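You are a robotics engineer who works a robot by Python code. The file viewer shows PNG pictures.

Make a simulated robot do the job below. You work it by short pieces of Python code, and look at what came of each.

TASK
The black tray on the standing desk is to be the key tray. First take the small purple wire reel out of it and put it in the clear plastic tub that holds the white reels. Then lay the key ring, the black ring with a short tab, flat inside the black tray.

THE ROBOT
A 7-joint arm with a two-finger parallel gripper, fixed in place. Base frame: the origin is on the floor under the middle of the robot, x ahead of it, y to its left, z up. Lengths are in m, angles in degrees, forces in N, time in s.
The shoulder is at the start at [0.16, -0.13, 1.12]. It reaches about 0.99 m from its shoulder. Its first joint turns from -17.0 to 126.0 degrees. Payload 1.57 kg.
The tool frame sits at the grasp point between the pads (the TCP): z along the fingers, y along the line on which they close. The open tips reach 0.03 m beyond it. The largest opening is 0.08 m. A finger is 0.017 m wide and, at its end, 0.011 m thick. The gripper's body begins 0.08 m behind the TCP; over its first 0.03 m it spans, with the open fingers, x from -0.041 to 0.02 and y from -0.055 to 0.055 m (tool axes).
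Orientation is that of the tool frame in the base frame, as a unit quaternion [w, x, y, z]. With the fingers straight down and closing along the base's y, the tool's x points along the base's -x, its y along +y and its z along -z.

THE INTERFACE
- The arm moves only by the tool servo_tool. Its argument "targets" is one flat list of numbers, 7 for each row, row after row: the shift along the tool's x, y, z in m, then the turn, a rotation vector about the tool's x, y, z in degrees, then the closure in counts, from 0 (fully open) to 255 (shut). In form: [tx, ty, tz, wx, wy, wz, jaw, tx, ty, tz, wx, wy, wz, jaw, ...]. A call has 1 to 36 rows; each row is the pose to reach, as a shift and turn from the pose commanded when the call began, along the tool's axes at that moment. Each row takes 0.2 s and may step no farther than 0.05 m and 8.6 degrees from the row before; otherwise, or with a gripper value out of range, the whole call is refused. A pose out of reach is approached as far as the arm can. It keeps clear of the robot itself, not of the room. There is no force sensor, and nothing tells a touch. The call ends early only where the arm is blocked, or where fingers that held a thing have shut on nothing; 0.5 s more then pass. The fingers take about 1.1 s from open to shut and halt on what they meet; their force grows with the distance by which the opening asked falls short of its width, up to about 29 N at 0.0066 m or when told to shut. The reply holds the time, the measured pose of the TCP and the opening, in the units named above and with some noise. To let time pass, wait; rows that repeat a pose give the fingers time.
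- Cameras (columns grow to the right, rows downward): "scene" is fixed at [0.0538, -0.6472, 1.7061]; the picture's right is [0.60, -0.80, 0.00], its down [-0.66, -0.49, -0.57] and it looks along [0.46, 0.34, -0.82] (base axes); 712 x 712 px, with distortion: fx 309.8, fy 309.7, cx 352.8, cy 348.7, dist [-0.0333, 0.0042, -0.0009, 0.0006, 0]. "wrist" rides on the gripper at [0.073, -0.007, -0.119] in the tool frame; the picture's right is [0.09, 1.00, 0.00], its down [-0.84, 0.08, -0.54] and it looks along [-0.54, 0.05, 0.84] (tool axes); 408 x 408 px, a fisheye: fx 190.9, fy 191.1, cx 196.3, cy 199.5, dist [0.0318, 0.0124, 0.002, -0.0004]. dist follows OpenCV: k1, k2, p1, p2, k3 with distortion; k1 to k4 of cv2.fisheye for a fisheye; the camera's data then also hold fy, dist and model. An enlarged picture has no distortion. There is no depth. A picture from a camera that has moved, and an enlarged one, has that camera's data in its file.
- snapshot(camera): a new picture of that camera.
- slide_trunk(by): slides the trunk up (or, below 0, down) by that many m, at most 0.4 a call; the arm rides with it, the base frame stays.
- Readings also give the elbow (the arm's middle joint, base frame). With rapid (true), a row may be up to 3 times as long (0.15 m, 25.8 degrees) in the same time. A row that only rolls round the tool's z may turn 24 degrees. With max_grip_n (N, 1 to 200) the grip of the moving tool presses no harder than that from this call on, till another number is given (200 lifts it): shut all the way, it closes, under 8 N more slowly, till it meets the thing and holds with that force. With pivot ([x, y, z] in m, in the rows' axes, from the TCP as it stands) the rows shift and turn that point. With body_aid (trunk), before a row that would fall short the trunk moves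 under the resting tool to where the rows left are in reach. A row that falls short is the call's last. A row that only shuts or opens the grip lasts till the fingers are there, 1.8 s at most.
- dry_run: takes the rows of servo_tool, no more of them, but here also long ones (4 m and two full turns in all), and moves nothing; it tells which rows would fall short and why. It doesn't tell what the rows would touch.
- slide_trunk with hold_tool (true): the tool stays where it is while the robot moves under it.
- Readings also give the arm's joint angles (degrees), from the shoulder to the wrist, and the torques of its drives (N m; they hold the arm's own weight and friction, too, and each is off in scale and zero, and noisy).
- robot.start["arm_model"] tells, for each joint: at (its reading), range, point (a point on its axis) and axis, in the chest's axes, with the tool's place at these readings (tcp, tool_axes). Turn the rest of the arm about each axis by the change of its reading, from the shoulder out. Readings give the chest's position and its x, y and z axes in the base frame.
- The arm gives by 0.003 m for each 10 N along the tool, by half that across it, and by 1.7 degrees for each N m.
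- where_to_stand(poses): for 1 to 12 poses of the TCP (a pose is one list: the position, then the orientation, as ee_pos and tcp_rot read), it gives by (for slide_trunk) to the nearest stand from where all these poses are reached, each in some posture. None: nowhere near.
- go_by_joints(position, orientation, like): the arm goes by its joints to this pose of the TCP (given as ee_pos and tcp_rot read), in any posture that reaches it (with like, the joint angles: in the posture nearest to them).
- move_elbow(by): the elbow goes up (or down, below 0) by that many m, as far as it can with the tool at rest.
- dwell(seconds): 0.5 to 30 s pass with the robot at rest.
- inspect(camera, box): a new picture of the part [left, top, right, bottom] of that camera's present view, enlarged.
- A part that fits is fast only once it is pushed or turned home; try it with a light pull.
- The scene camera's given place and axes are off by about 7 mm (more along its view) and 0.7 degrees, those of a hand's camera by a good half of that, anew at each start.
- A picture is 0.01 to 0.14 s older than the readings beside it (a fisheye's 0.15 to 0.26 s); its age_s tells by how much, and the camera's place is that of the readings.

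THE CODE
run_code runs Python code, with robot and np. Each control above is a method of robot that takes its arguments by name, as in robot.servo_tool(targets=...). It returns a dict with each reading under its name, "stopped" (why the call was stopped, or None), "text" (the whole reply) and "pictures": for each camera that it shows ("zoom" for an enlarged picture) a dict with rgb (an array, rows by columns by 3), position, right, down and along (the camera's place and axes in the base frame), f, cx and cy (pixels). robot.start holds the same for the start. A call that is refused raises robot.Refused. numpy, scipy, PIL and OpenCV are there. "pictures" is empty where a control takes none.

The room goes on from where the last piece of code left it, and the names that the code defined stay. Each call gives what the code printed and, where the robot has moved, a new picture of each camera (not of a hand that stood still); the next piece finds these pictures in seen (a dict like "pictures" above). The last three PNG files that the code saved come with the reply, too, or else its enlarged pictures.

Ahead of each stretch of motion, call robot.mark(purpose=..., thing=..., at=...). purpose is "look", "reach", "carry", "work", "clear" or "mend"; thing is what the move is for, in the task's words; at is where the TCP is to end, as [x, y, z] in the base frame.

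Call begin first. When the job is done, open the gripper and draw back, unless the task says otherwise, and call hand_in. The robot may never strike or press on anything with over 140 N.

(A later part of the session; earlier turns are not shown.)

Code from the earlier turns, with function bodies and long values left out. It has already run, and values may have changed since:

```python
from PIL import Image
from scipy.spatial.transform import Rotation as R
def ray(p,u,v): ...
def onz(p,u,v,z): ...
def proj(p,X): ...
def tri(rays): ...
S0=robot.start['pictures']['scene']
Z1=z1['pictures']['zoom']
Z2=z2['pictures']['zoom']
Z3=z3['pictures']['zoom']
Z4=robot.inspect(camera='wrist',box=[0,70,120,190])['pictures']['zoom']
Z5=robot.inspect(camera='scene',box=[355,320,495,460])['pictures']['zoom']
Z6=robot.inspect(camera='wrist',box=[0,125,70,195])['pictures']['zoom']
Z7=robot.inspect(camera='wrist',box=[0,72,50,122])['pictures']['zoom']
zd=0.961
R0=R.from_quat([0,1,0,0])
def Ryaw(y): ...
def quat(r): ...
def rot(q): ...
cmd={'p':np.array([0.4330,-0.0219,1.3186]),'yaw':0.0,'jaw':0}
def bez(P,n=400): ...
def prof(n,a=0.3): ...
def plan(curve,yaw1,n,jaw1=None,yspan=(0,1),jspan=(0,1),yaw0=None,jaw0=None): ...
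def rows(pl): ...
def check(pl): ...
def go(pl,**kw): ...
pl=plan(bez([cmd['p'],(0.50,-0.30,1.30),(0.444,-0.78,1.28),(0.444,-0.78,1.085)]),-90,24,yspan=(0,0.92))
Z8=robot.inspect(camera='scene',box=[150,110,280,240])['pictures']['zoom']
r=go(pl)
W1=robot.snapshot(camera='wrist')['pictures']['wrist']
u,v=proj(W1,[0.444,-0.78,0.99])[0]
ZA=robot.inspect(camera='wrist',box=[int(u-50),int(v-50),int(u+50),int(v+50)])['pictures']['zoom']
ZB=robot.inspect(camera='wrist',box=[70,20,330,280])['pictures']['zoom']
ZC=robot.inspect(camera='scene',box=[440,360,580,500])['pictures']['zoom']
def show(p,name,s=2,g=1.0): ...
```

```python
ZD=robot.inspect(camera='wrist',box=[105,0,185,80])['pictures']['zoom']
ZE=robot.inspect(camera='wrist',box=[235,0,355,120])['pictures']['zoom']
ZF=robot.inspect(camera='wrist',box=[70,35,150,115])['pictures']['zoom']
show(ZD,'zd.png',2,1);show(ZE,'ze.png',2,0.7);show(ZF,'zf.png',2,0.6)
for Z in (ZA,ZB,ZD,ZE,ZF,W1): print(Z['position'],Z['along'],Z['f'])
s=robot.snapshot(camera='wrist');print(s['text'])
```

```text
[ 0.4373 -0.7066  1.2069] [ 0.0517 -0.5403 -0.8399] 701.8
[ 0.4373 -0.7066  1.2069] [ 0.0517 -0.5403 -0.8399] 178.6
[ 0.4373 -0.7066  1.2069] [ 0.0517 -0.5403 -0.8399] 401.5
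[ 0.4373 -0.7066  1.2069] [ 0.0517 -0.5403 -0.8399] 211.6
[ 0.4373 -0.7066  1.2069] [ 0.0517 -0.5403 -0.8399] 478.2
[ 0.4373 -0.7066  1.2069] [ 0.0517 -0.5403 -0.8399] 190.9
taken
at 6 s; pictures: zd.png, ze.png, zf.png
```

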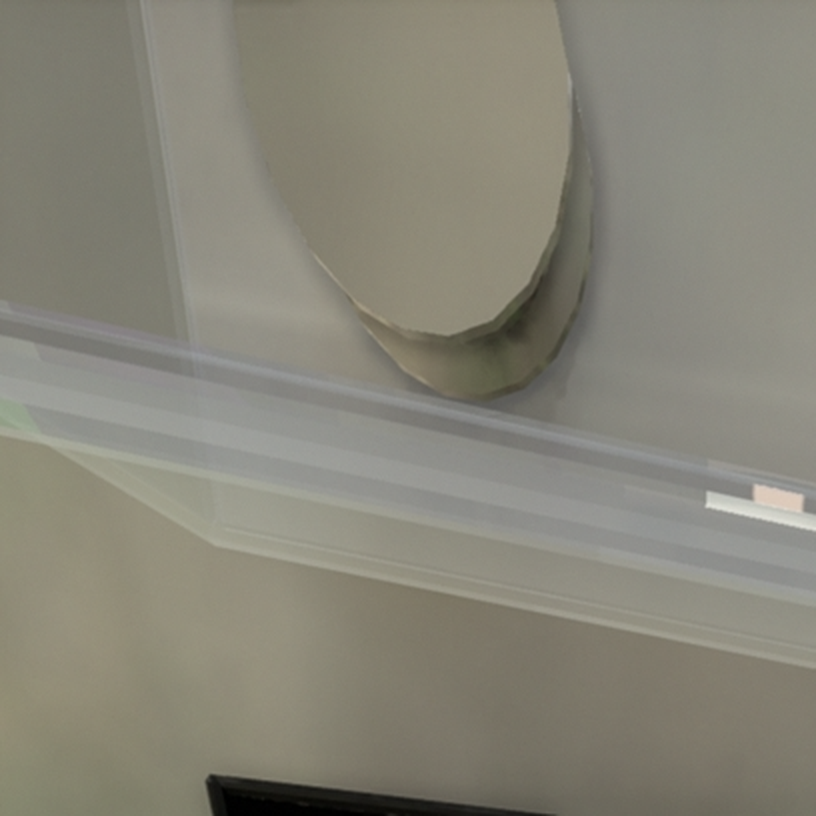

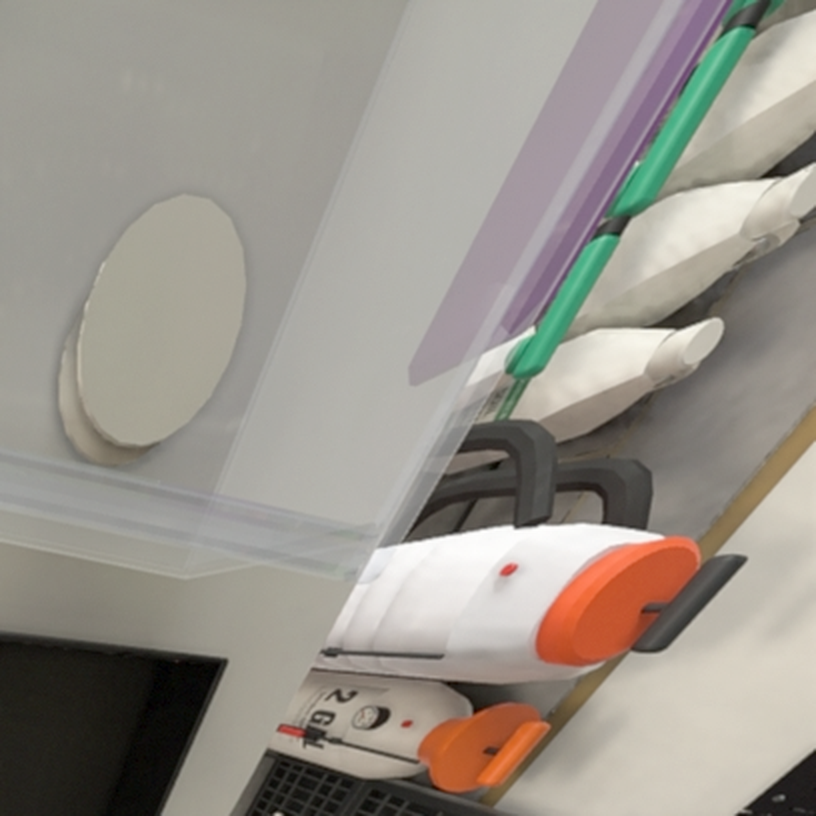

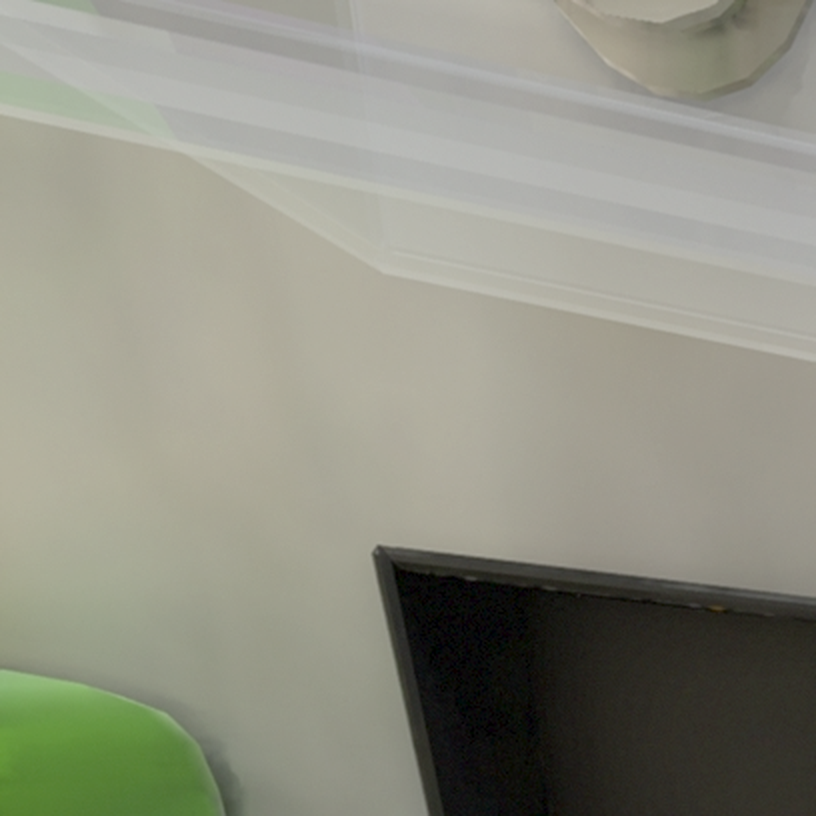

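```python
from scipy.optimize import least_squares
def h(u,v,s=2): return ((u+.5)/s-.5,(v+.5)/s-.5)
def circ(p,pts,z):
    P=np.array([onz(p,u,v,z) for u,v in pts])
    A=np.c_[2*P[:,:2],np.ones(len(P))];x=np.linalg.lstsq(A,(P[:,:2]**2).sum(1),rcond=None)[0]
    return np.array([x[0],x[1],z]),np.sqrt(x[2]+x[0]**2+x[1]**2)
def cpix(p,pts,z):
    c,r_=circ(p,pts,z);print('circle',c,r_);return tuple(proj(p,c)[0])
def adj(p,x):
    q={k:v for k,v in p.items()}
    M=np.stack([p['right'],p['down'],p['along']],1)
    q['position']=p['position']+M@x[:3]
    M2=M@R.from_rotvec(x[3:6]).as_matrix()
    q['right'],q['down'],q['along']=M2.T
    return q
purpA=[h(*a) for a in [(440,283),(279,440),(602,440),(445,599),(332,321),(555,331),(320,548),(570,540)]]
obs=[('s',Z3,cpix(Z3,[(293,305),(423,342),(340,262),(375,386),(313,360),(400,288)],.99),'purple'),
('w',ZA,cpix(ZA,purpA,.99),'purple'),
('s',Z5,cpix(Z5,[(406,327),(508,337),(452,287),(462,377)],.99),'far'),
('w',ZE,cpix(ZE,[h(*a) for a in [(186,195),(245,280),(132,445),(77,360),(103,264),(213,394)]],.99),'far'),
('w',Z6,cpix(Z6,[h(*a) for a in [(126,295),(155,271),(276,365),(250,394),(180,368),(235,305)]],.99),'far'),
('s',Z5,(317,531),'near'),('w',Z7,h(254,672),'near'),
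('s',Z5,(346,705),'tub_nr'),('w',ZF,h(386,273),'tub_nr'),
('s',Z5,(62,494),'tub_nl'),('w',Z7,h(431,612),'tub_nl'),
('s',Z5,(320,184),'tub_fl'),('w',Z6,h(571,470),'tub_fl'),
('s',Z3,(71,430),'tray_nl'),('w',ZF,h(376,548),'tray_nl'),
('s',Z1,(437,202),'tray_fl'),('w',ZE,h(228,659),'tray_fl'),
('s',Z3,(663,186),'tray_fr'),('w',Z4,h(85,1072,3),'tray_fr'),
('s',Z5,(341,69),'rim_fl'),('w',Z6,h(420,556),'rim_fl'),
('s',Z5,(664,253),'rim_fr'),('w',ZE,h(376,584),'rim_fr'),
]
def tp(rd,v): return np.array(rd['ee_pos'])+rot(rd['tcp_rot']).apply(v)
r1=r
known=[('s',Z8,(405,565),tp(robot.start,[0,.04,.03])),('s',Z8,(543,632),tp(robot.start,[0,-.051,.03])),
('s',ZC,(292,440),tp(r1,[0,-.051,.03])),('s',ZC,(347,266),tp(r1,[.007,.04,.03])),
('w',ZA,h(56,577),tp(r1,[0,-.04,.03])),('w',ZA,h(759,641),tp(r1,[0,.04,.03]))]
def bundle(obs,known,planes=[]):
    names=sorted({o[3] for o in obs})
    X0=[tri([ray(o[1],*o[2]) for o in obs if o[3]==n])[0] for n in names]
    def res(x):
        xs,xw=x[:6],x[6:12];X=x[12:].reshape(-1,3);e=[]
        e+=list(xs/np.array([.004,.004,.007,.007,.007,.007]));e+=list(xw/np.array([.0025,.0025,.004,.004,.004,.004]))
        for c,p,uv,n in obs+known:
            P=X[names.index(n)] if isinstance(n,str) else n
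            o,d=ray(adj(p,xs if c=='s' else xw),*uv)
            dist=np.linalg.norm(P-o)
            sg=(0.0007 if c=='s' else 0.0004+0.002*dist) if isinstance(n,str) else 0.0012
            e+=list(np.cross(P-o,d)/sg)
        for pl_ in planes:
            zz=np.array([X[names.index(n)][2] for n in pl_]);e+=list((zz-zz.mean())/0.001)
        return np.array(e)
    s=least_squares(res,np.r_[np.zeros(12),np.ravel(X0)],x_scale=0.01)
    C=np.linalg.inv(s.jac.T@s.jac);sd=np.sqrt(np.diag(C))
    print('cost',s.cost,'xs',s.x[:6],'xw',s.x[6:12])
    for i,n in enumerate(names): print(n,s.x[12+3*i:15+3*i],sd[12+3*i:15+3*i])
    print(np.round(np.linalg.norm(s.fun[12:12+3*len(obs+known)].reshape(-1,3),axis=1),1))
    return s.x[:6],s.x[6:12],{n:s.x[12+3*i:15+3*i] for i,n in enumerate(names)}
planes=[['tub_nr','tub_nl','tub_fl'],['tray_nl','tray_fl','tray_fr'],['near','far'],['rim_fl','rim_fr']]
xs,xw,LM=bundle(obs,known,planes)
c,rad=circ(adj(ZA,xw),purpA,LM['purple'][2]);print(c,rad)
for z in (0.96,0.965,0.97,0.975): print(z,circ(adj(Z3,xs),[(274,325),(279,353),(300,380),(330,398),(355,402),(380,397)],z))
```

```text
circle [ 0.4443 -0.7794  0.99  ] 0.025715611263556475
circle [ 0.448  -0.7809  0.99  ] 0.02574128223523827
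circle [ 0.5022 -0.6141  0.99  ] 0.026077045180052424
circle [ 0.5112 -0.6172  0.99  ] 0.025769283115631564
circle [ 0.5018 -0.614   0.99  ] 0.02610303349950856
cost 9.919764049258209 xs [-0.0006 -0.0001 -0.0029  0.005   0.0081  0.0147] xw [-0.0005 -0.0001  0.0065 -0.0012  0.0016 -0.0065]
far [ 0.511  -0.6188  0.9817] [0.0014 0.0008 0.0026]
near [ 0.3717 -0.612   0.9818] [0.0013 0.0009 0.0027]
purple [ 0.4479 -0.7851  0.9833] [0.0012 0.0012 0.003 ]
rim_fl [ 0.5776 -0.5003  1.0474] [0.0018 0.0009 0.0025]
rim_fr [ 0.5694 -0.6847  1.0476] [0.0022 0.0009 0.0028]
tray_fl [ 0.5641 -0.7059  1.0067] [0.0018 0.0009 0.0026]
tray_fr [ 0.5654 -0.863   1.0068] [0.0018 0.0015 0.0025]
tray_nl [ 0.3306 -0.7063  1.0066] [0.0009 0.0009 0.0022]
tub_fl [ 0.5694 -0.5102  0.9552] [0.0017 0.0009 0.0025]
tub_nl [ 0.3245 -0.4956  0.9555] [0.0011 0.001  0.0025]
tub_nr [ 0.3159 -0.6634  0.9558] [0.0009 0.0008 0.0024]
[0.1 0.1 0.5 0.6 0.3 0.2 0.4 0.3 0.4 0.3 0.8 0.5 1.1 0.2 0.3 0.1 0.1 0.2
 0.7 0.  0.1 0.8 1.  0.3 0.1 1.  0.6 0.4 0.6]
[ 0.4479 -0.785   0.9833] 0.025897610597394344
0.96 (array([ 0.449 , -0.7853,  0.96  ]), np.float64(0.02632205480328625))
0.965 (array([ 0.4464, -0.7844,  0.965 ]), np.float64(0.02614622635923339))
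0.97 (array([ 0.4437, -0.7834,  0.97  ]), np.float64(0.025970397915113318))
0.975 (array([ 0.4411, -0.7825,  0.975 ]), np.float64(0.025794569471032258))
at 6 s; pictures: none, as the robot has not moved
```

```python
robot.mark(purpose='reach',thing='small purple wire reel',at=[0.448,-0.785,0.996])
pl=plan(bez([cmd['p'],(0.448,-0.785,1.06),(0.448,-0.785,1.03),(0.448,-0.785,0.996)]),-90,7)
r2=go(pl)
ZG=robot.inspect(camera='wrist',box=[126,110,266,250])['pictures']['zoom']
ZH=robot.inspect(camera='scene',box=[440,380,560,500])['pictures']['zoom']
show(ZG,'zg.png',2,0.7);show(ZH,'zh.png',1.5,0.7)
```

```text
t: 7.6
ee_pos: [0.4482, -0.7854, 0.9951]
tcp_rot: [0.0, 0.708, 0.706, 0.001]
width: 0.0802
joint angles: [57.2, 59.8, -22.9, 50.4, 20.8, 73.0, 14.5]
joint torques: [0.06, -28.64, -2.76, -7.82, -0.01, -0.04, 0.03]
elbow: [0.3469, -0.4465, 1.2917]
joints allow a turn about the tool's z of: [170.0, -210.0]
trunk travel left (down, up): [-0.695, 0.095]
chest position: [0.1608, -0.0007, 1.1197]
chest axes: [[1.0, 0.0, -0.0005], [0.0, 1.0, 0.0006], [0.0005, -0.0006, 1.0]]
stopped None cmd {'p': array([ 0.448, -0.785,  0.996]), 'yaw': np.float64(-90.0), 'jaw': 0}
at 8 s; pictures: scene, wrist, zg.png, zh.png
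```

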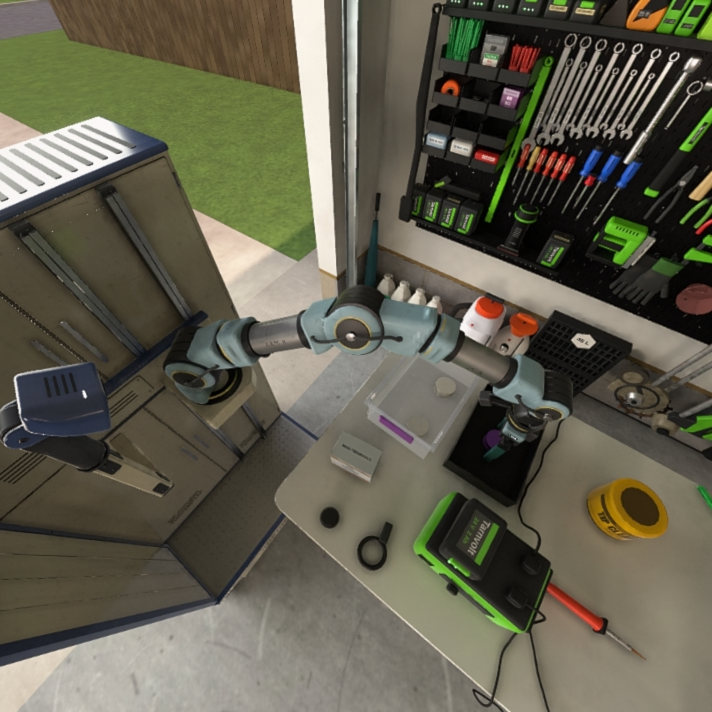

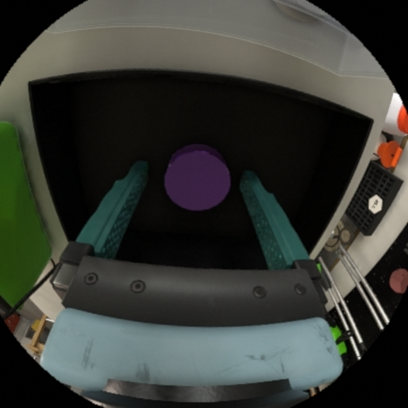

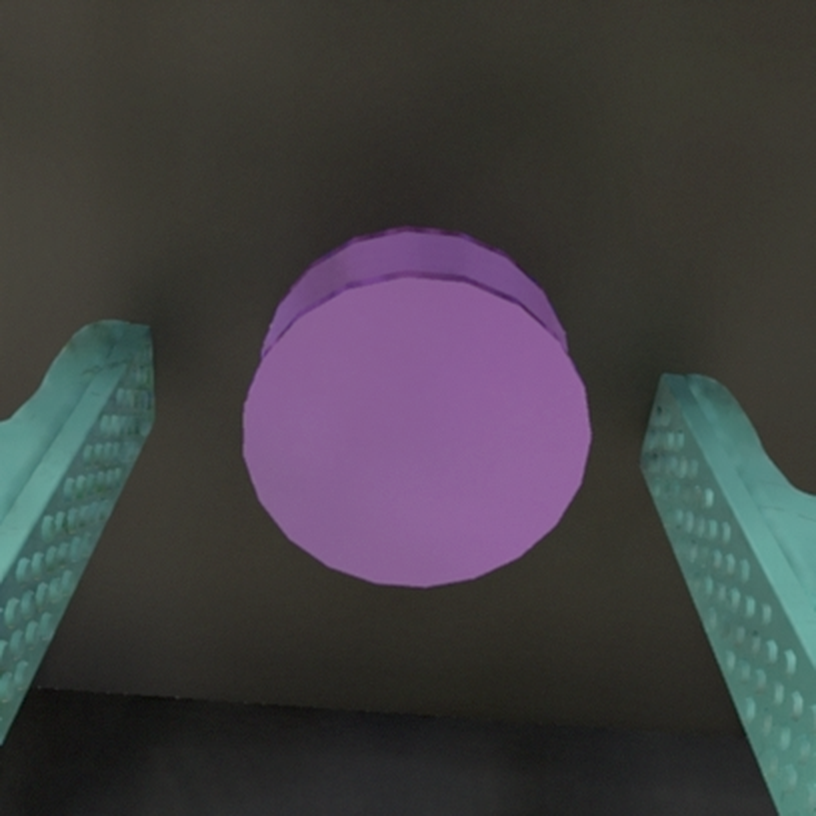

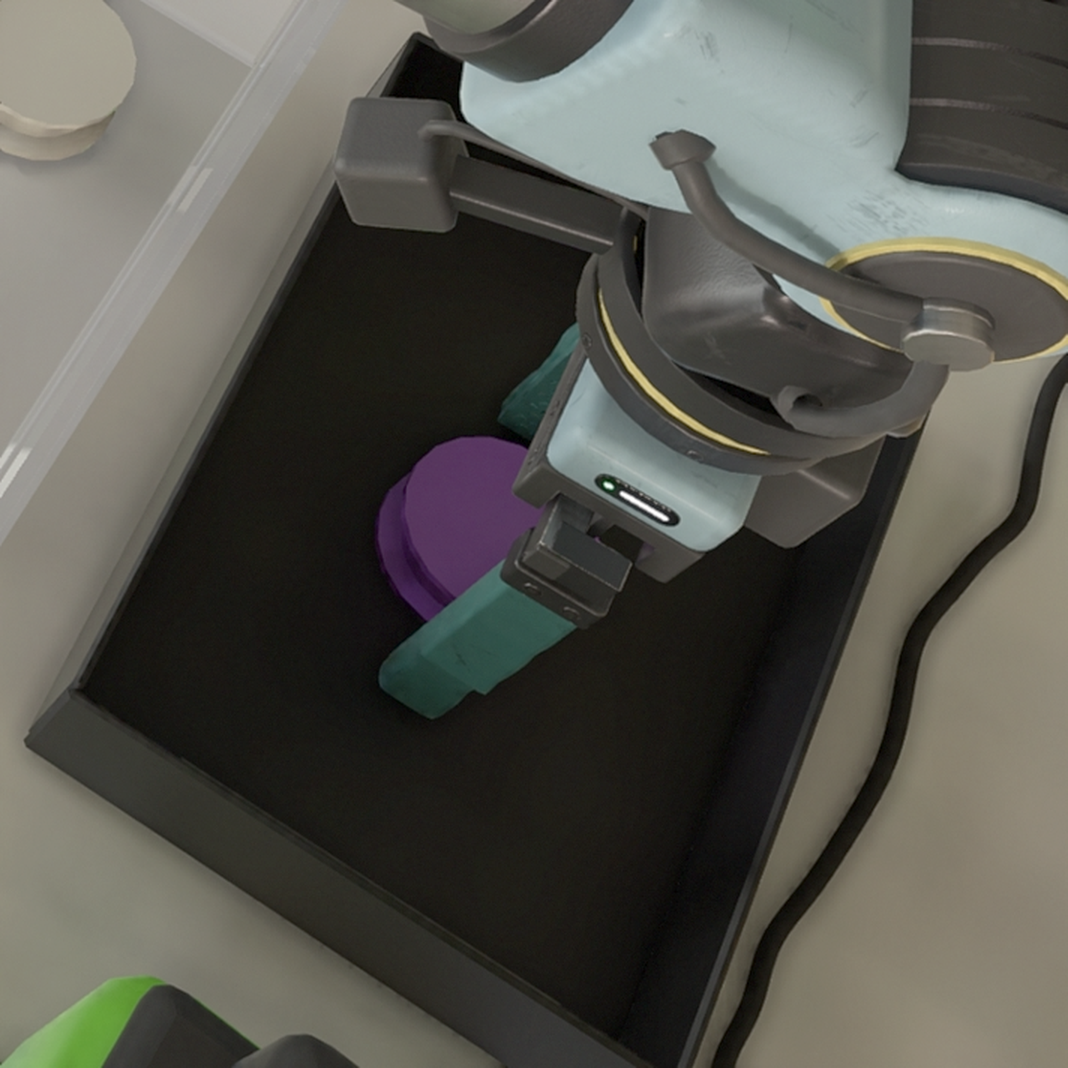

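```python
purpG=[h(*a) for a in [(420,278),(243,432),(591,432),(427,587),(300,320),(536,325),(288,538),(553,524)]]
obs+=[('w',ZG,cpix(ZG,purpG,.985),'purple')]
known+=[('s',ZH,h(405,702,1.5),tp(r2,[0,-.051,.03])),('s',ZH,h(498,421,1.5),tp(r2,[.007,.04,.03]))]
xs,xw,LM=bundle(obs,known,planes)
for z in (0.98,0.983,0.986): print(circ(adj(ZG,xw),purpG,z),circ(adj(ZA,xw),purpA,z))
for z in (0.958,0.962,0.966): print(circ(adj(ZG,xw),[h(*a) for a in [(262,355),(270,322),(306,268),(360,236),(415,227),(470,236),(522,272),(565,340)]],z))
ZI=robot.inspect(camera='wrist',box=[10,60,60,110])['pictures']['zoom']
ZJ=robot.inspect(camera='wrist',box=[325,60,400,135])['pictures']['zoom']
show(ZI,'zi.png',2,0.7);show(ZJ,'zj.png',2,0.7)
r3=go([(cmd['p'],-90,255)],max_grip_n=15)
ZK=robot.inspect(camera='wrist',box=[126,110,266,250])['pictures']['zoom'];show(ZK,'zk.png',2,0.7)
```

```text
circle [ 0.4491 -0.7823  0.985 ] 0.02574463870371689
cost 11.832949453788652 xs [-0.0013 -0.0003 -0.0032  0.0048  0.0092  0.0146] xw [-0.0003  0.0003  0.0066 -0.0012  0.0016 -0.0063]
far [ 0.5113 -0.6191  0.9814] [0.0013 0.0008 0.0025]
near [ 0.3718 -0.6122  0.9816] [0.0012 0.0009 0.0026]
purple [ 0.4489 -0.7858  0.9813] [0.001  0.001  0.0023]
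rim_fl [ 0.578  -0.5005  1.0473] [0.0018 0.0009 0.0024]
rim_fr [ 0.5698 -0.6851  1.0474] [0.0021 0.0008 0.0027]
tray_fl [ 0.5645 -0.7063  1.0065] [0.0018 0.0008 0.0024]
tray_fr [ 0.5658 -0.8636  1.0066] [0.0018 0.0013 0.0024]
tray_nl [ 0.3307 -0.7066  1.0064] [0.0008 0.0008 0.002 ]
tub_fl [ 0.5698 -0.5105  0.955 ] [0.0016 0.0009 0.0023]
tub_nl [ 0.3247 -0.4958  0.9552] [0.0011 0.001  0.0023]
tub_nr [ 0.3159 -0.6637  0.9555] [0.0008 0.0008 0.0022]
[0.4 0.9 0.4 0.5 0.3 0.1 0.4 0.3 0.4 0.3 0.7 0.5 1.1 0.2 0.3 0.1 0.1 0.3
 0.8 0.1 0.1 0.9 1.  0.7 0.3 0.1 1.3 0.6 0.4 0.4 0.4 1.3]
(array([ 0.4493, -0.7861,  0.98  ]), np.float64(0.025693352973653896)) (array([ 0.4483, -0.7865,  0.98  ]), np.float64(0.026304436017141497))
(array([ 0.4491, -0.7845,  0.983 ]), np.float64(0.025105490951384687)) (array([ 0.4481, -0.7855,  0.983 ]), np.float64(0.02594820840786941))
(array([ 0.4489, -0.7829,  0.986 ]), np.float64(0.024517628929148796)) (array([ 0.448 , -0.7844,  0.986 ]), np.float64(0.02559198079862427))
(array([ 0.449 , -0.7851,  0.958 ]), np.float64(0.025459731447877706))
(array([ 0.4488, -0.7833,  0.962 ]), np.float64(0.024794636169540186))
(array([ 0.4486, -0.7815,  0.966 ]), np.float64(0.024129540891192607))
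t: 9.5
ee_pos: [0.4482, -0.7855, 0.9948]
tcp_rot: [-0.001, 0.708, 0.707, 0.002]
width: 0.0494
joint angles: [57.2, 60.0, -22.9, 50.0, 20.7, 73.3, 14.6]
joint torques: [0.65, -28.33, -2.81, -8.01, 0.06, 0.1, 0.04]
elbow: [0.348, -0.4486, 1.2892]
joints allow a turn about the tool's z of: [170.0, -210.0]
trunk travel left (down, up): [-0.695, 0.095]
chest position: [0.1608, -0.0007, 1.1197]
chest axes: [[1.0, 0.0, -0.0004], [0.0, 1.0, 0.0006], [0.0004, -0.0006, 1.0]]
stopped None cmd {'p': array([ 0.448, -0.785,  0.996]), 'yaw': -90, 'jaw': 255}
at 10 s; pictures: scene, wrist, zi.png, zj.png, zk.png
```

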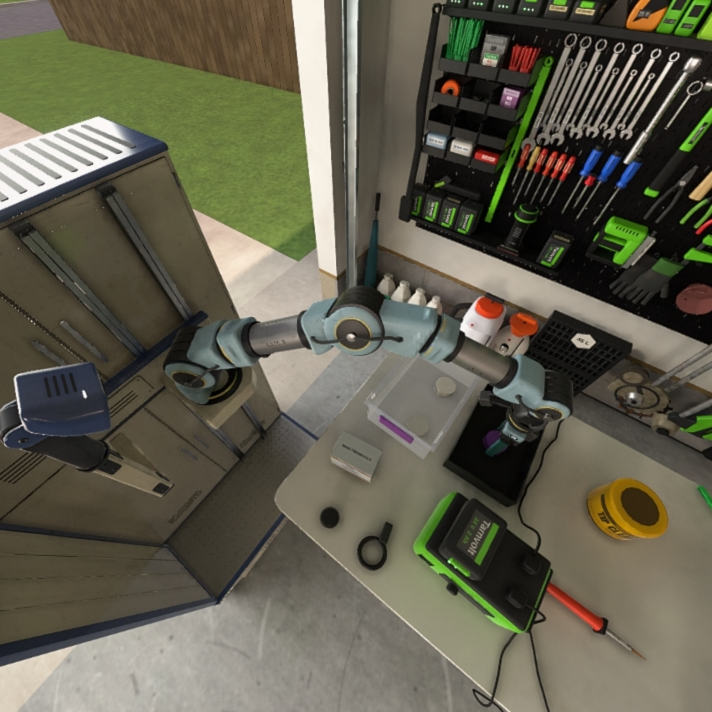

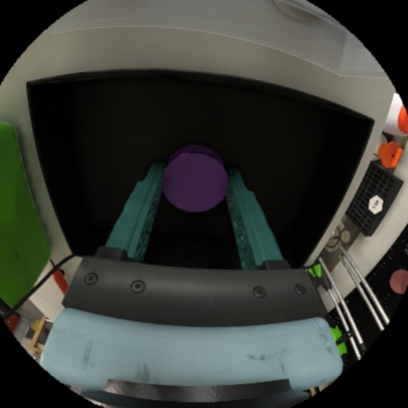

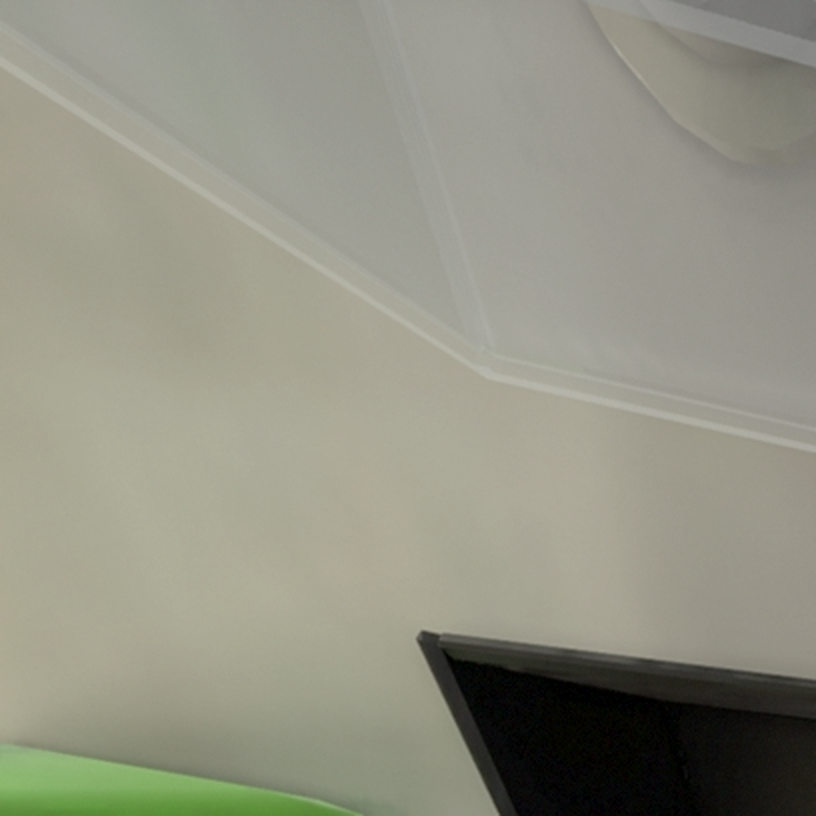

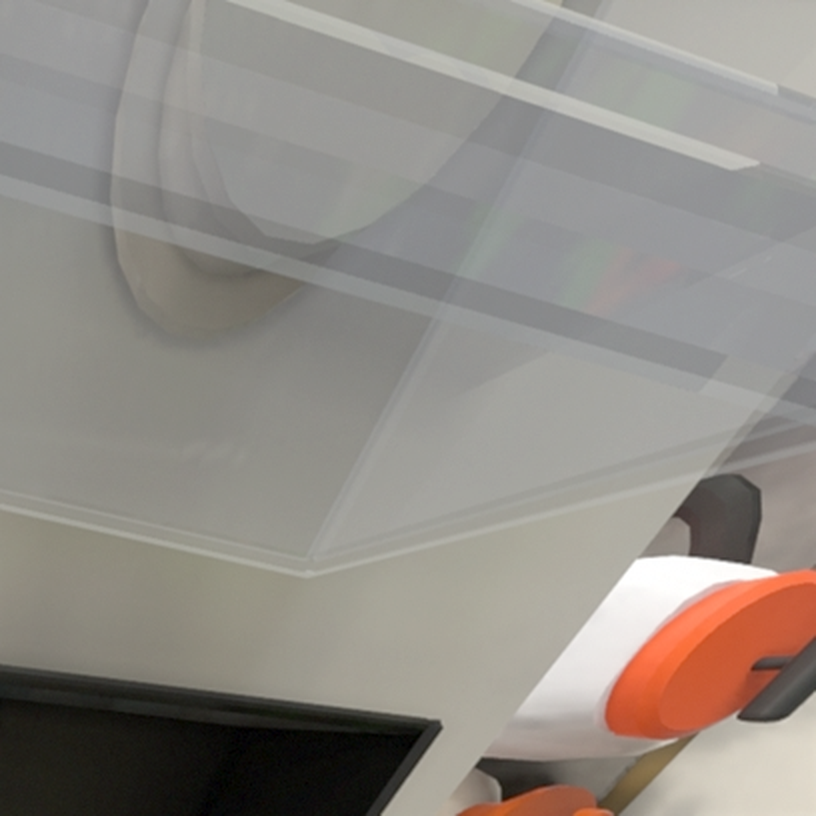

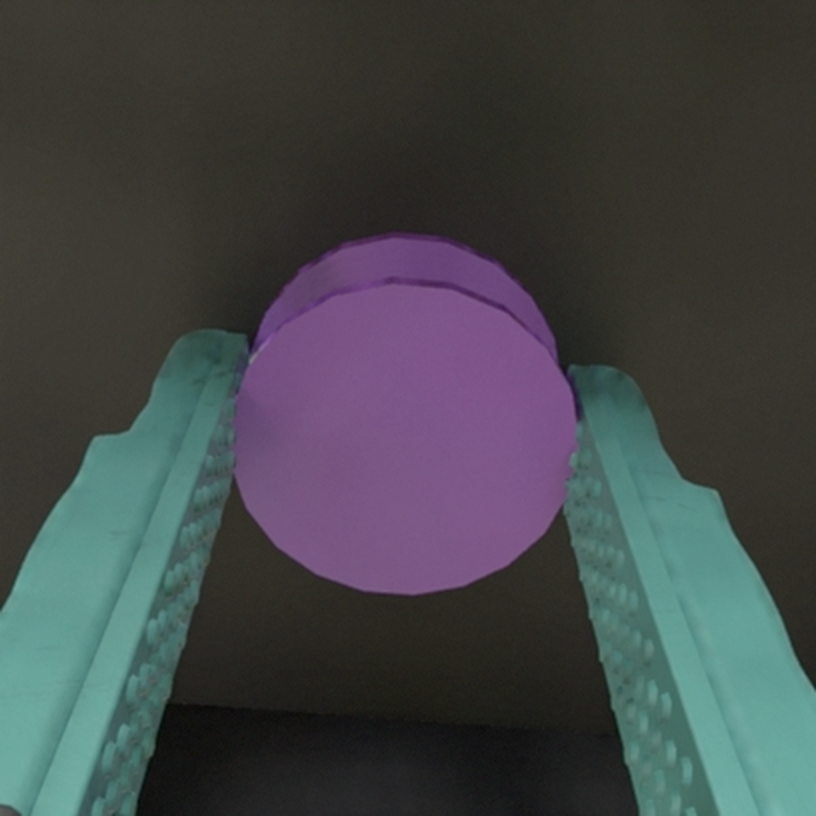

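```python
obs+=[('w',ZI,h(487,377),'tub_nr'),('w',ZI,h(420,635),'tray_nl'),('w',ZJ,h(441,724),'tray_fl')]
xs,xw,LM=bundle(obs,known,planes)
tgt=(0.445,-0.57,0.996)
pl=plan(bez([cmd['p'],(0.448,-0.787,1.18),(0.445,-0.568,1.18),tgt]),-90,18)
check(pl)
robot.mark(purpose='carry',thing='small purple wire reel',at=list(tgt))
r4=go(pl)
ZL=robot.inspect(camera='wrist',box=[126,110,266,250])['pictures']['zoom'];show(ZL,'zl.png',2,0.8)
ZM=robot.inspect(camera='scene',box=[355,320,495,460])['pictures']['zoom'];show(ZM,'zm.png',1.5,0.8)
```

```text
cost 17.372532775139923 xs [-0.0021 -0.0007 -0.0035  0.0044  0.01    0.0148] xw [-0.0003  0.0001  0.0066 -0.003   0.0036 -0.0054]
far [ 0.5124 -0.6189  0.9797] [0.0013 0.0008 0.0024]
near [ 0.3725 -0.6121  0.9797] [0.0012 0.0009 0.0025]
purple [ 0.4493 -0.7862  0.9804] [0.0009 0.001  0.0023]
rim_fl [ 0.5789 -0.5002  1.0461] [0.0017 0.0009 0.0023]
rim_fr [ 0.5708 -0.6851  1.0464] [0.0021 0.0008 0.0026]
tray_fl [ 0.5673 -0.7069  1.0027] [0.0015 0.0007 0.002 ]
tray_fr [ 0.5682 -0.865   1.0031] [0.0016 0.0013 0.0021]
tray_nl [ 0.3314 -0.7068  1.0028] [0.0008 0.0007 0.0017]
tub_fl [ 0.5713 -0.5101  0.9527] [0.0015 0.0009 0.0021]
tub_nl [ 0.3253 -0.4952  0.9529] [0.001  0.0009 0.0022]
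tub_nr [ 0.3165 -0.6637  0.953 ] [0.0008 0.0007 0.0019]
[0.2 0.7 0.2 0.2 0.2 0.1 0.3 0.4 1.3 0.3 0.6 0.4 1.  0.5 2.  0.1 0.6 0.4
 1.1 0.1 0.3 1.1 1.4 0.5 0.8 1.4 0.6 0.4 0.2 1.3 0.5 0.3 0.1 0.6 1.2]
rows 18 max step 0.027730816752533277 0.0
every row is in reach
t: 13.5
ee_pos: [0.4452, -0.5692, 0.9965]
tcp_rot: [-0.001, 0.707, 0.707, 0.002]
width: 0.0495
joint angles: [39.0, 33.3, -24.2, 103.3, 18.0, 47.3, 18.0]
joint torques: [0.52, -19.79, -2.49, -7.01, 0.12, 0.14, 0.0]
elbow: [0.3433, -0.3011, 1.4375]
joints allow a turn about the tool's z of: [190.0, -260.0]
trunk travel left (down, up): [-0.695, 0.095]
chest position: [0.1608, -0.0004, 1.1197]
chest axes: [[1.0, 0.0, -0.0004], [0.0, 1.0, 0.0003], [0.0004, -0.0003, 1.0]]
stopped None cmd {'p': array([ 0.445, -0.57 ,  0.996]), 'yaw': np.float64(-90.0), 'jaw': 255}
at 14 s; pictures: scene, wrist, zl.png, zm.png
```

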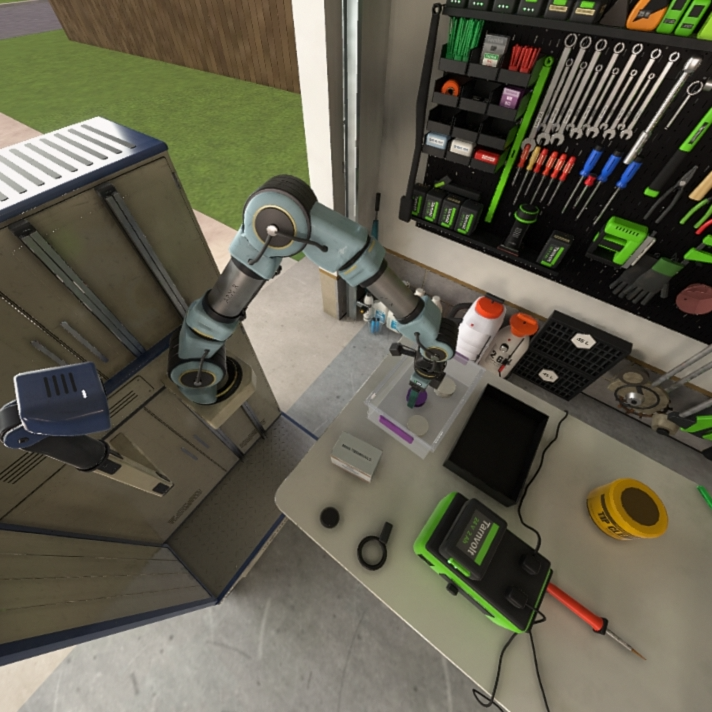

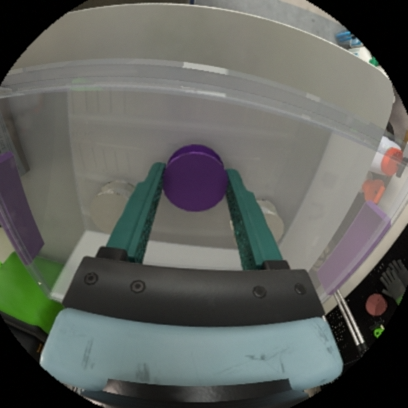

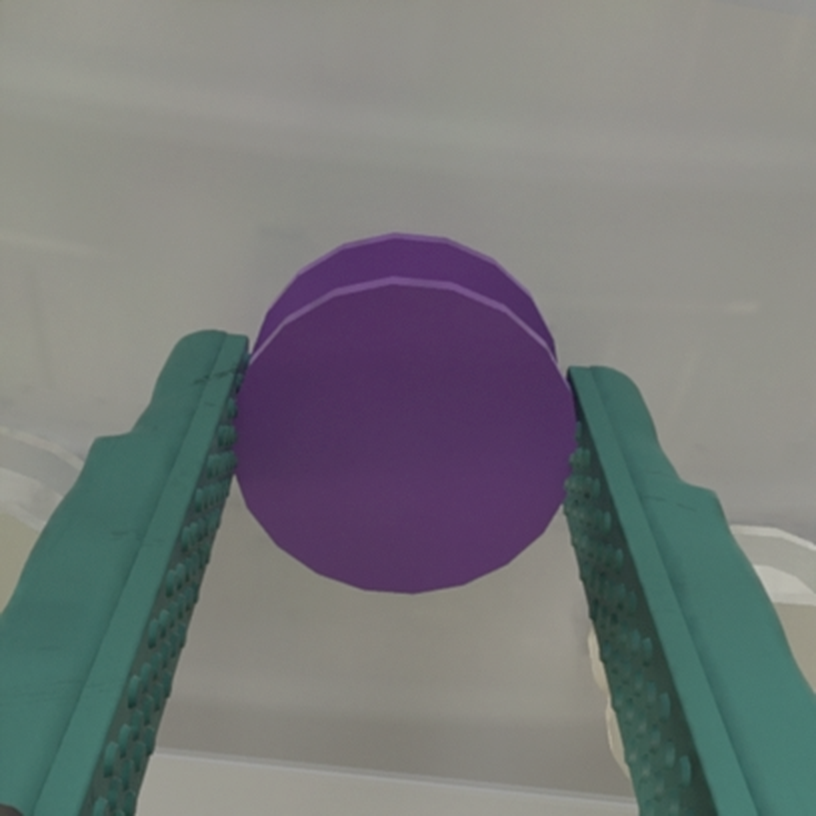

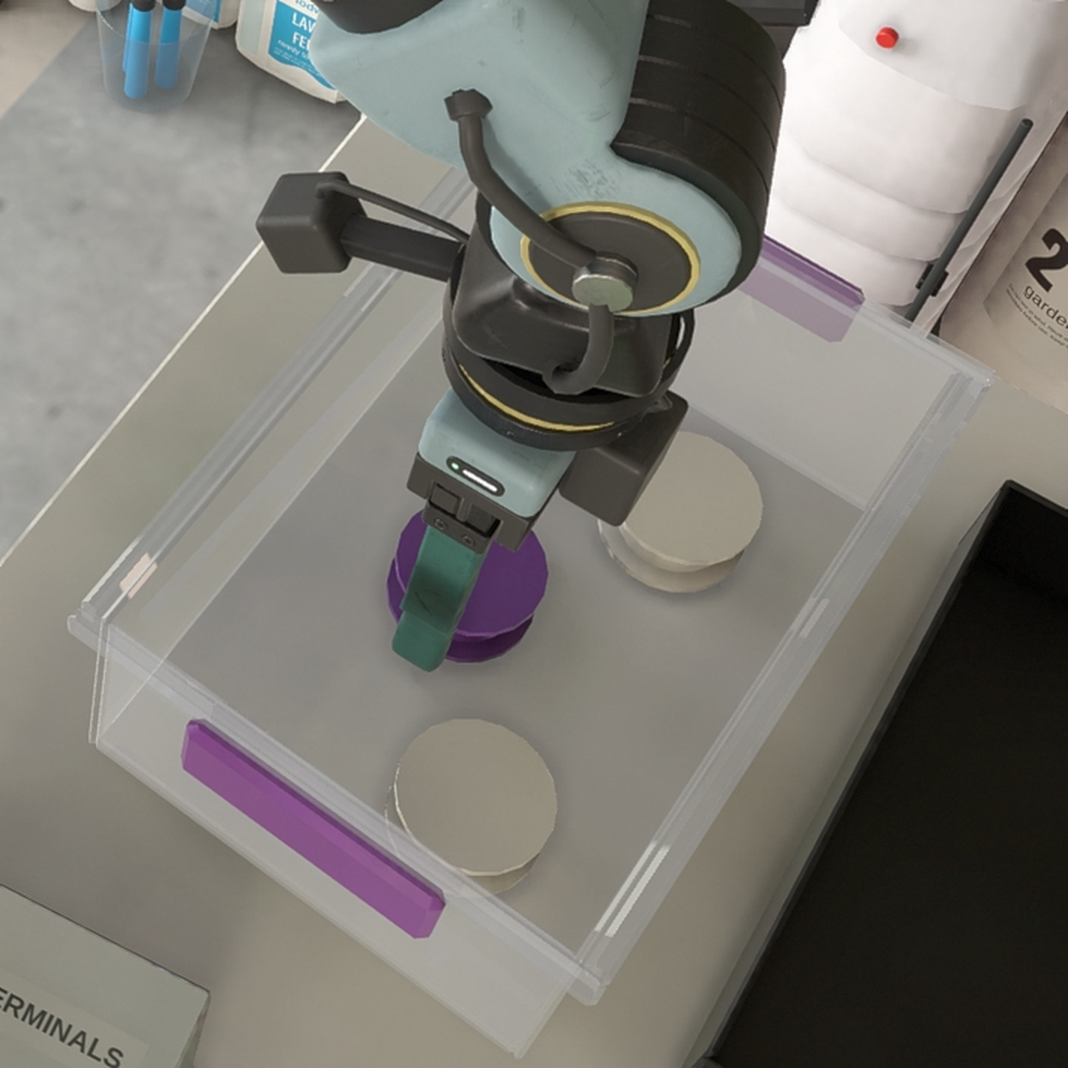

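```python
ringo=[(340,425),(513,428),(426,324),(426,533),(362,358),(362,497),(492,497)]
c,rad=circ(adj(Z2,xs),ringo,0.958);print(c,rad)
for uv in [(524,250),(488,362),(502,243),(546,260),(467,348),(509,376)]: print(uv,onz(adj(Z2,xs),*uv,0.962))
Wn=robot.snapshot(camera='wrist')['pictures']['wrist']
print(proj(adj(Wn,xw),[c,[0.155,-0.67,0.96]]))
ZN=robot.inspect(camera='wrist',box=[0,130,70,200])['pictures']['zoom'];show(ZN,'zn.png',2,0.7)
ZO=robot.inspect(camera='scene',box=[340,510,410,580])['pictures']['zoom'];show(ZO,'zo.png',1.5,0.45)
ZP=robot.inspect(camera='scene',box=[310,420,530,640])['pictures']['zoom'];show(ZP,'zp.png',1.5,0.7)
```

```text
[ 0.0869 -0.6693  0.958 ] 0.030672787315664977
(524, 250) [ 0.1531 -0.6686  0.962 ]
(488, 362) [ 0.1156 -0.6767  0.962 ]
(502, 243) [ 0.1503 -0.6608  0.962 ]
(546, 260) [ 0.1551 -0.6769  0.962 ]
(467, 348) [ 0.1148 -0.6682  0.962 ]
(509, 376) [ 0.1164 -0.6851  0.962 ]
[[-19.4068 216.5453]
 [  2.385  222.905 ]]
at 14 s; pictures: zn.png, zo.png, zp.png
```

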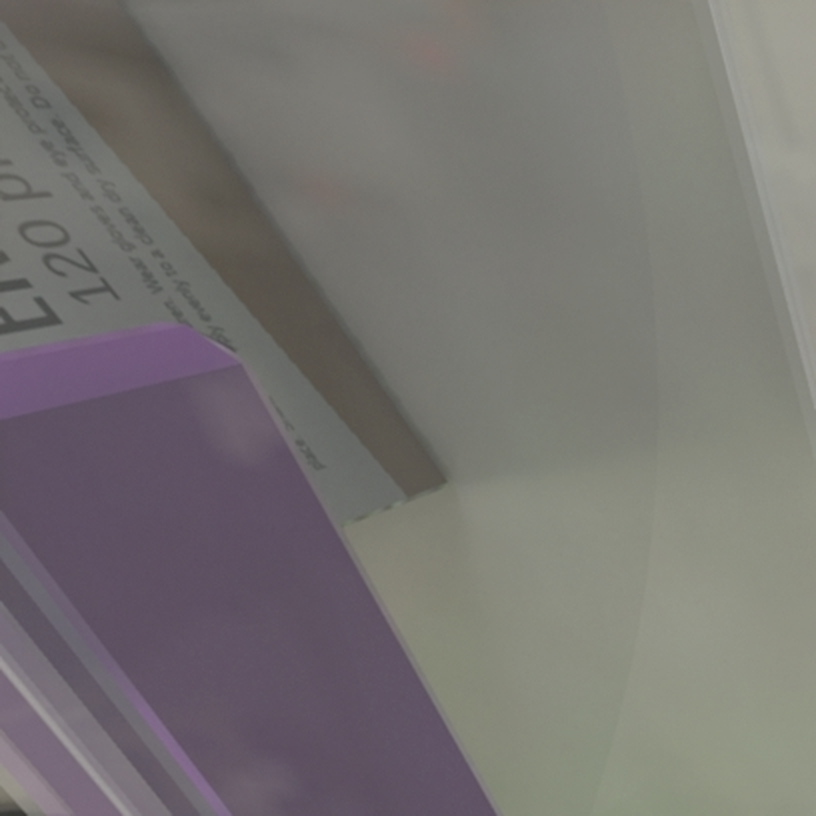

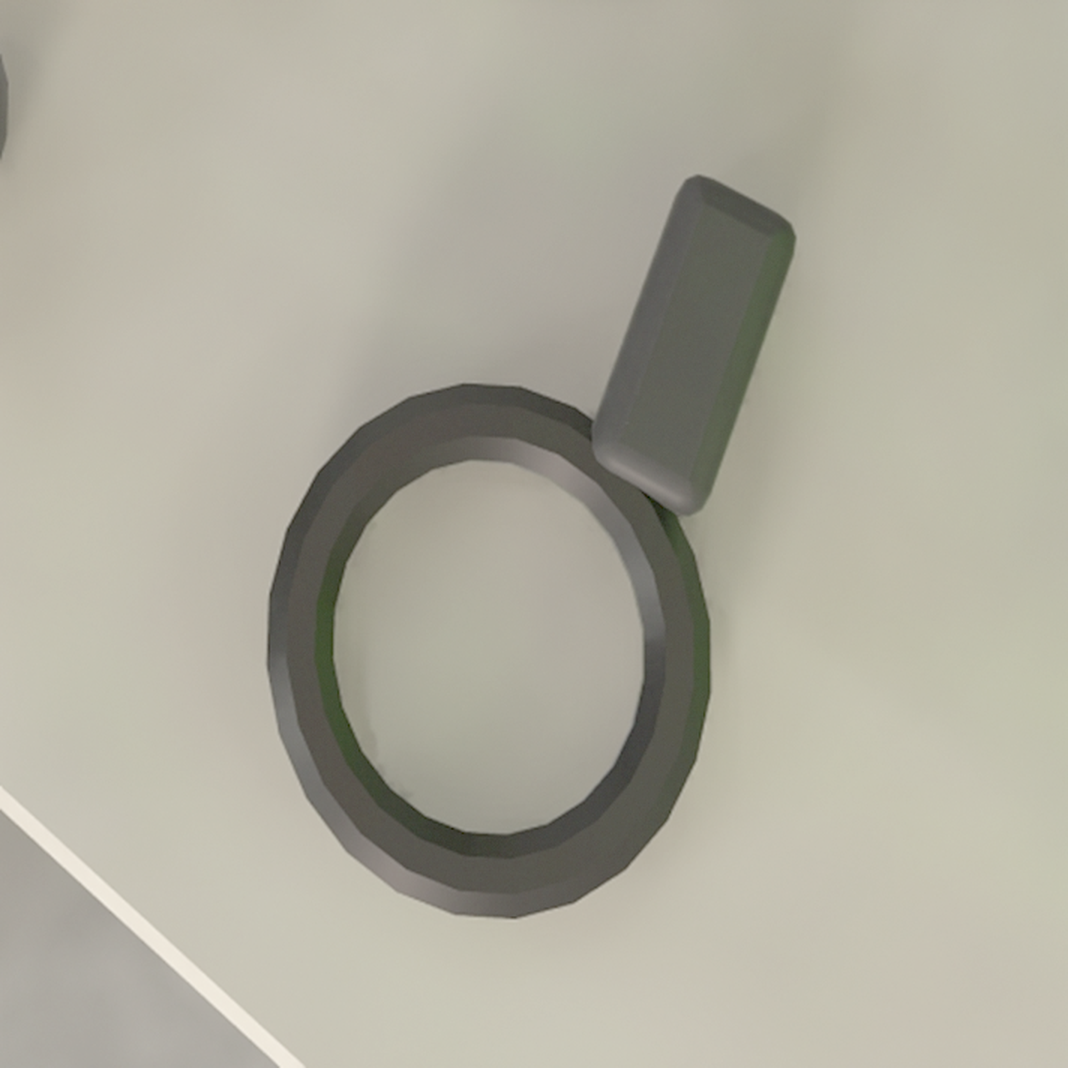

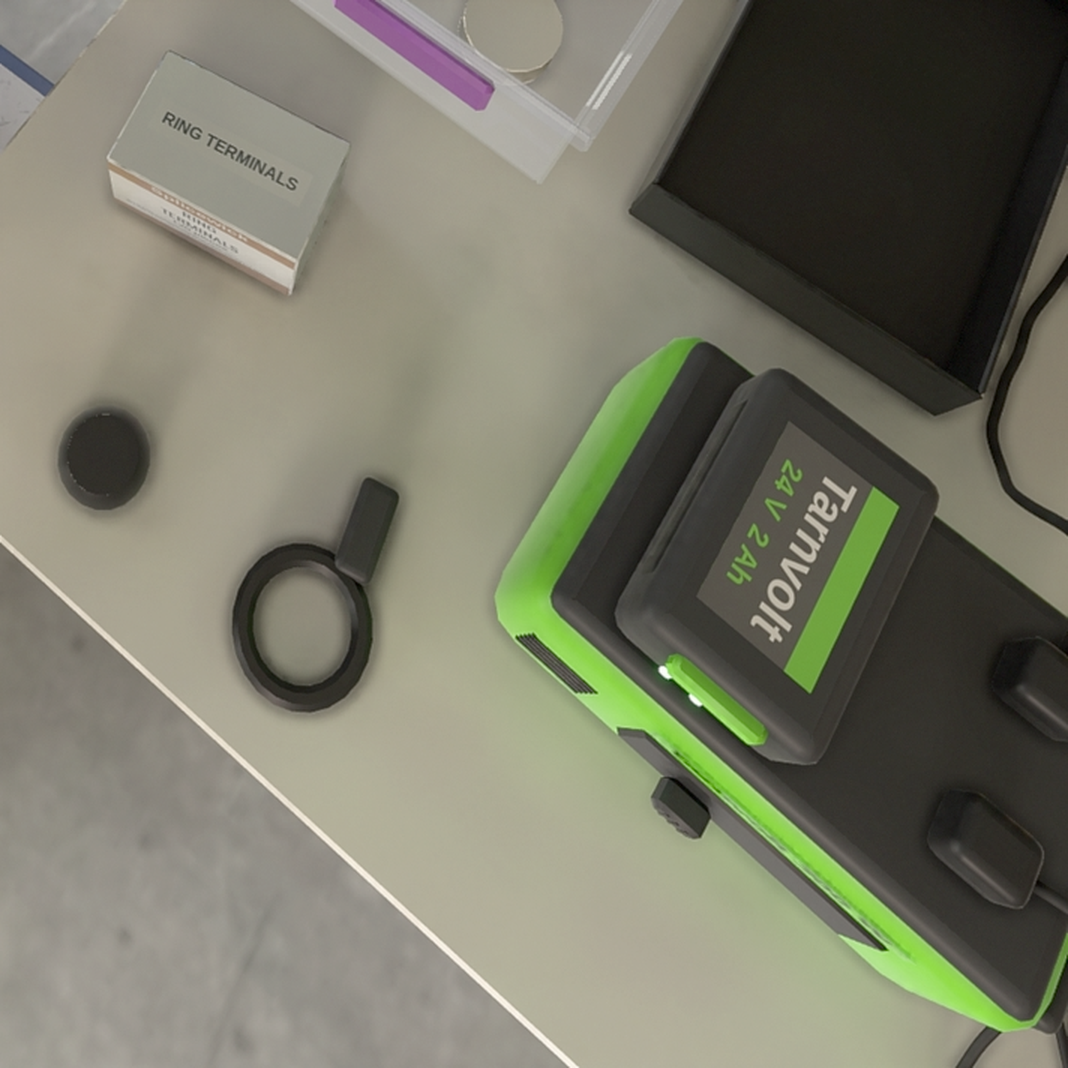

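```python
p0=np.array([0.445,-0.57,0.9937])
robot.mark(purpose='clear',thing='small purple wire reel',at=[0.435,-0.573,1.11])
pl=[(p0,-90,255),(p0,-90,0)]+plan(bez([p0,(0.445,-0.57,1.05),(0.445,-0.57,1.09),(0.435,-0.573,1.11)]),-90,6,jaw0=0)
check(pl)
r5=go(pl)
pl=plan(bez([cmd['p'],(0.39,-0.585,1.16),(0.087,-0.655,1.19),(0.087,-0.669,1.05)]),-15,16,yspan=(0,0.85))
print([ (p.round(3).tolist(),round(y)) for p,y,j in pl])
d=robot.dry_run(targets=rows(pl));print(d['text'])
if 'every row is in reach' in d['text'] and r5['stopped'] is None:
    robot.mark(purpose='reach',thing='key ring',at=[0.087,-0.669,0.986])
    r6=go(pl)
    W2=robot.snapshot(camera='wrist')['pictures']['wrist']
    u,v=proj(adj(W2,xw),[0.10,-0.669,0.96])[0]
    ZQ=robot.inspect(camera='wrist',box=[int(u-55),int(v-55),int(u+55),int(v+55)])['pictures']['zoom'];show(ZQ,'zq.png',2.5,0.5)
    ZR=robot.inspect(camera='scene',box=[355,320,495,460])['pictures']['zoom'];show(ZR,'zr.png',1,0.8)
```

```text
rows 8 max step 0.02505177513513783 0.0
every row is in reach
t: 16.1
ee_pos: [0.4334, -0.5724, 1.1122]
tcp_rot: [-0.001, 0.708, 0.707, 0.002]
width: 0.08
joint angles: [37.6, 24.4, -27.3, 96.9, 12.5, 62.0, 21.2]
joint torques: [0.21, -17.48, -2.2, -7.99, 0.06, 0.04, 0.02]
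elbow: [0.3066, -0.2647, 1.4732]
joints allow a turn about the tool's z of: [190.0, -210.0]
trunk travel left (down, up): [-0.695, 0.095]
chest position: [0.1608, -0.0003, 1.1197]
chest axes: [[1.0, 0.0, -0.0004], [0.0, 1.0, 0.0003], [0.0004, -0.0003, 1.0]]
stopped None cmd {'p': array([ 0.435, -0.573,  1.11 ]), 'yaw': np.float64(-90.0), 'jaw': 0}
[([0.431, -0.574, 1.114], -89), ([0.418, -0.577, 1.122], -86), ([0.397, -0.583, 1.132], -80), ([0.368, -0.589, 1.14], -74), ([0.337, -0.597, 1.146], -67), ([0.305, -0.605, 1.15], -60), ([0.272, -0.613, 1.152], -53), ([0.24, -0.621, 1.151], -46), ([0.208, -0.63, 1.148], -39), ([0.176, -0.638, 1.141], -32), ([0.146, -0.647, 1.131], -25), ([0.118, -0.655, 1.114], -18), ([0.099, -0.662, 1.093], -15), ([0.089, -0.666, 1.071], -15), ([0.087, -0.668, 1.055], -15), ([0.087, -0.669, 1.05], -15)]
every row is in reach
t: 19.7
ee_pos: [0.0882, -0.6691, 1.0499]
tcp_rot: [-0.001, 0.131, 0.991, 0.003]
width: 0.08
joint angles: [83.7, 30.5, -19.3, 96.4, 11.7, 55.3, -92.1]
joint torques: [0.09, -20.1, -1.82, -7.66, 0.07, 0.02, 0.02]
elbow: [0.1744, -0.3655, 1.4489]
joints allow a turn about the tool's z of: [300.0, -100.0]
trunk travel left (down, up): [-0.695, 0.095]
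chest position: [0.1605, -0.0005, 1.1197]
chest axes: [[1.0, -0.0001, -0.0002], [0.0001, 1.0, 0.0005], [0.0002, -0.0005, 1.0]]
stopped None cmd {'p': array([ 0.087, -0.669,  1.05 ]), 'yaw': np.float64(-15.0), 'jaw': 0}
at 20 s; pictures: scene, wrist, zq.png, zr.png
```

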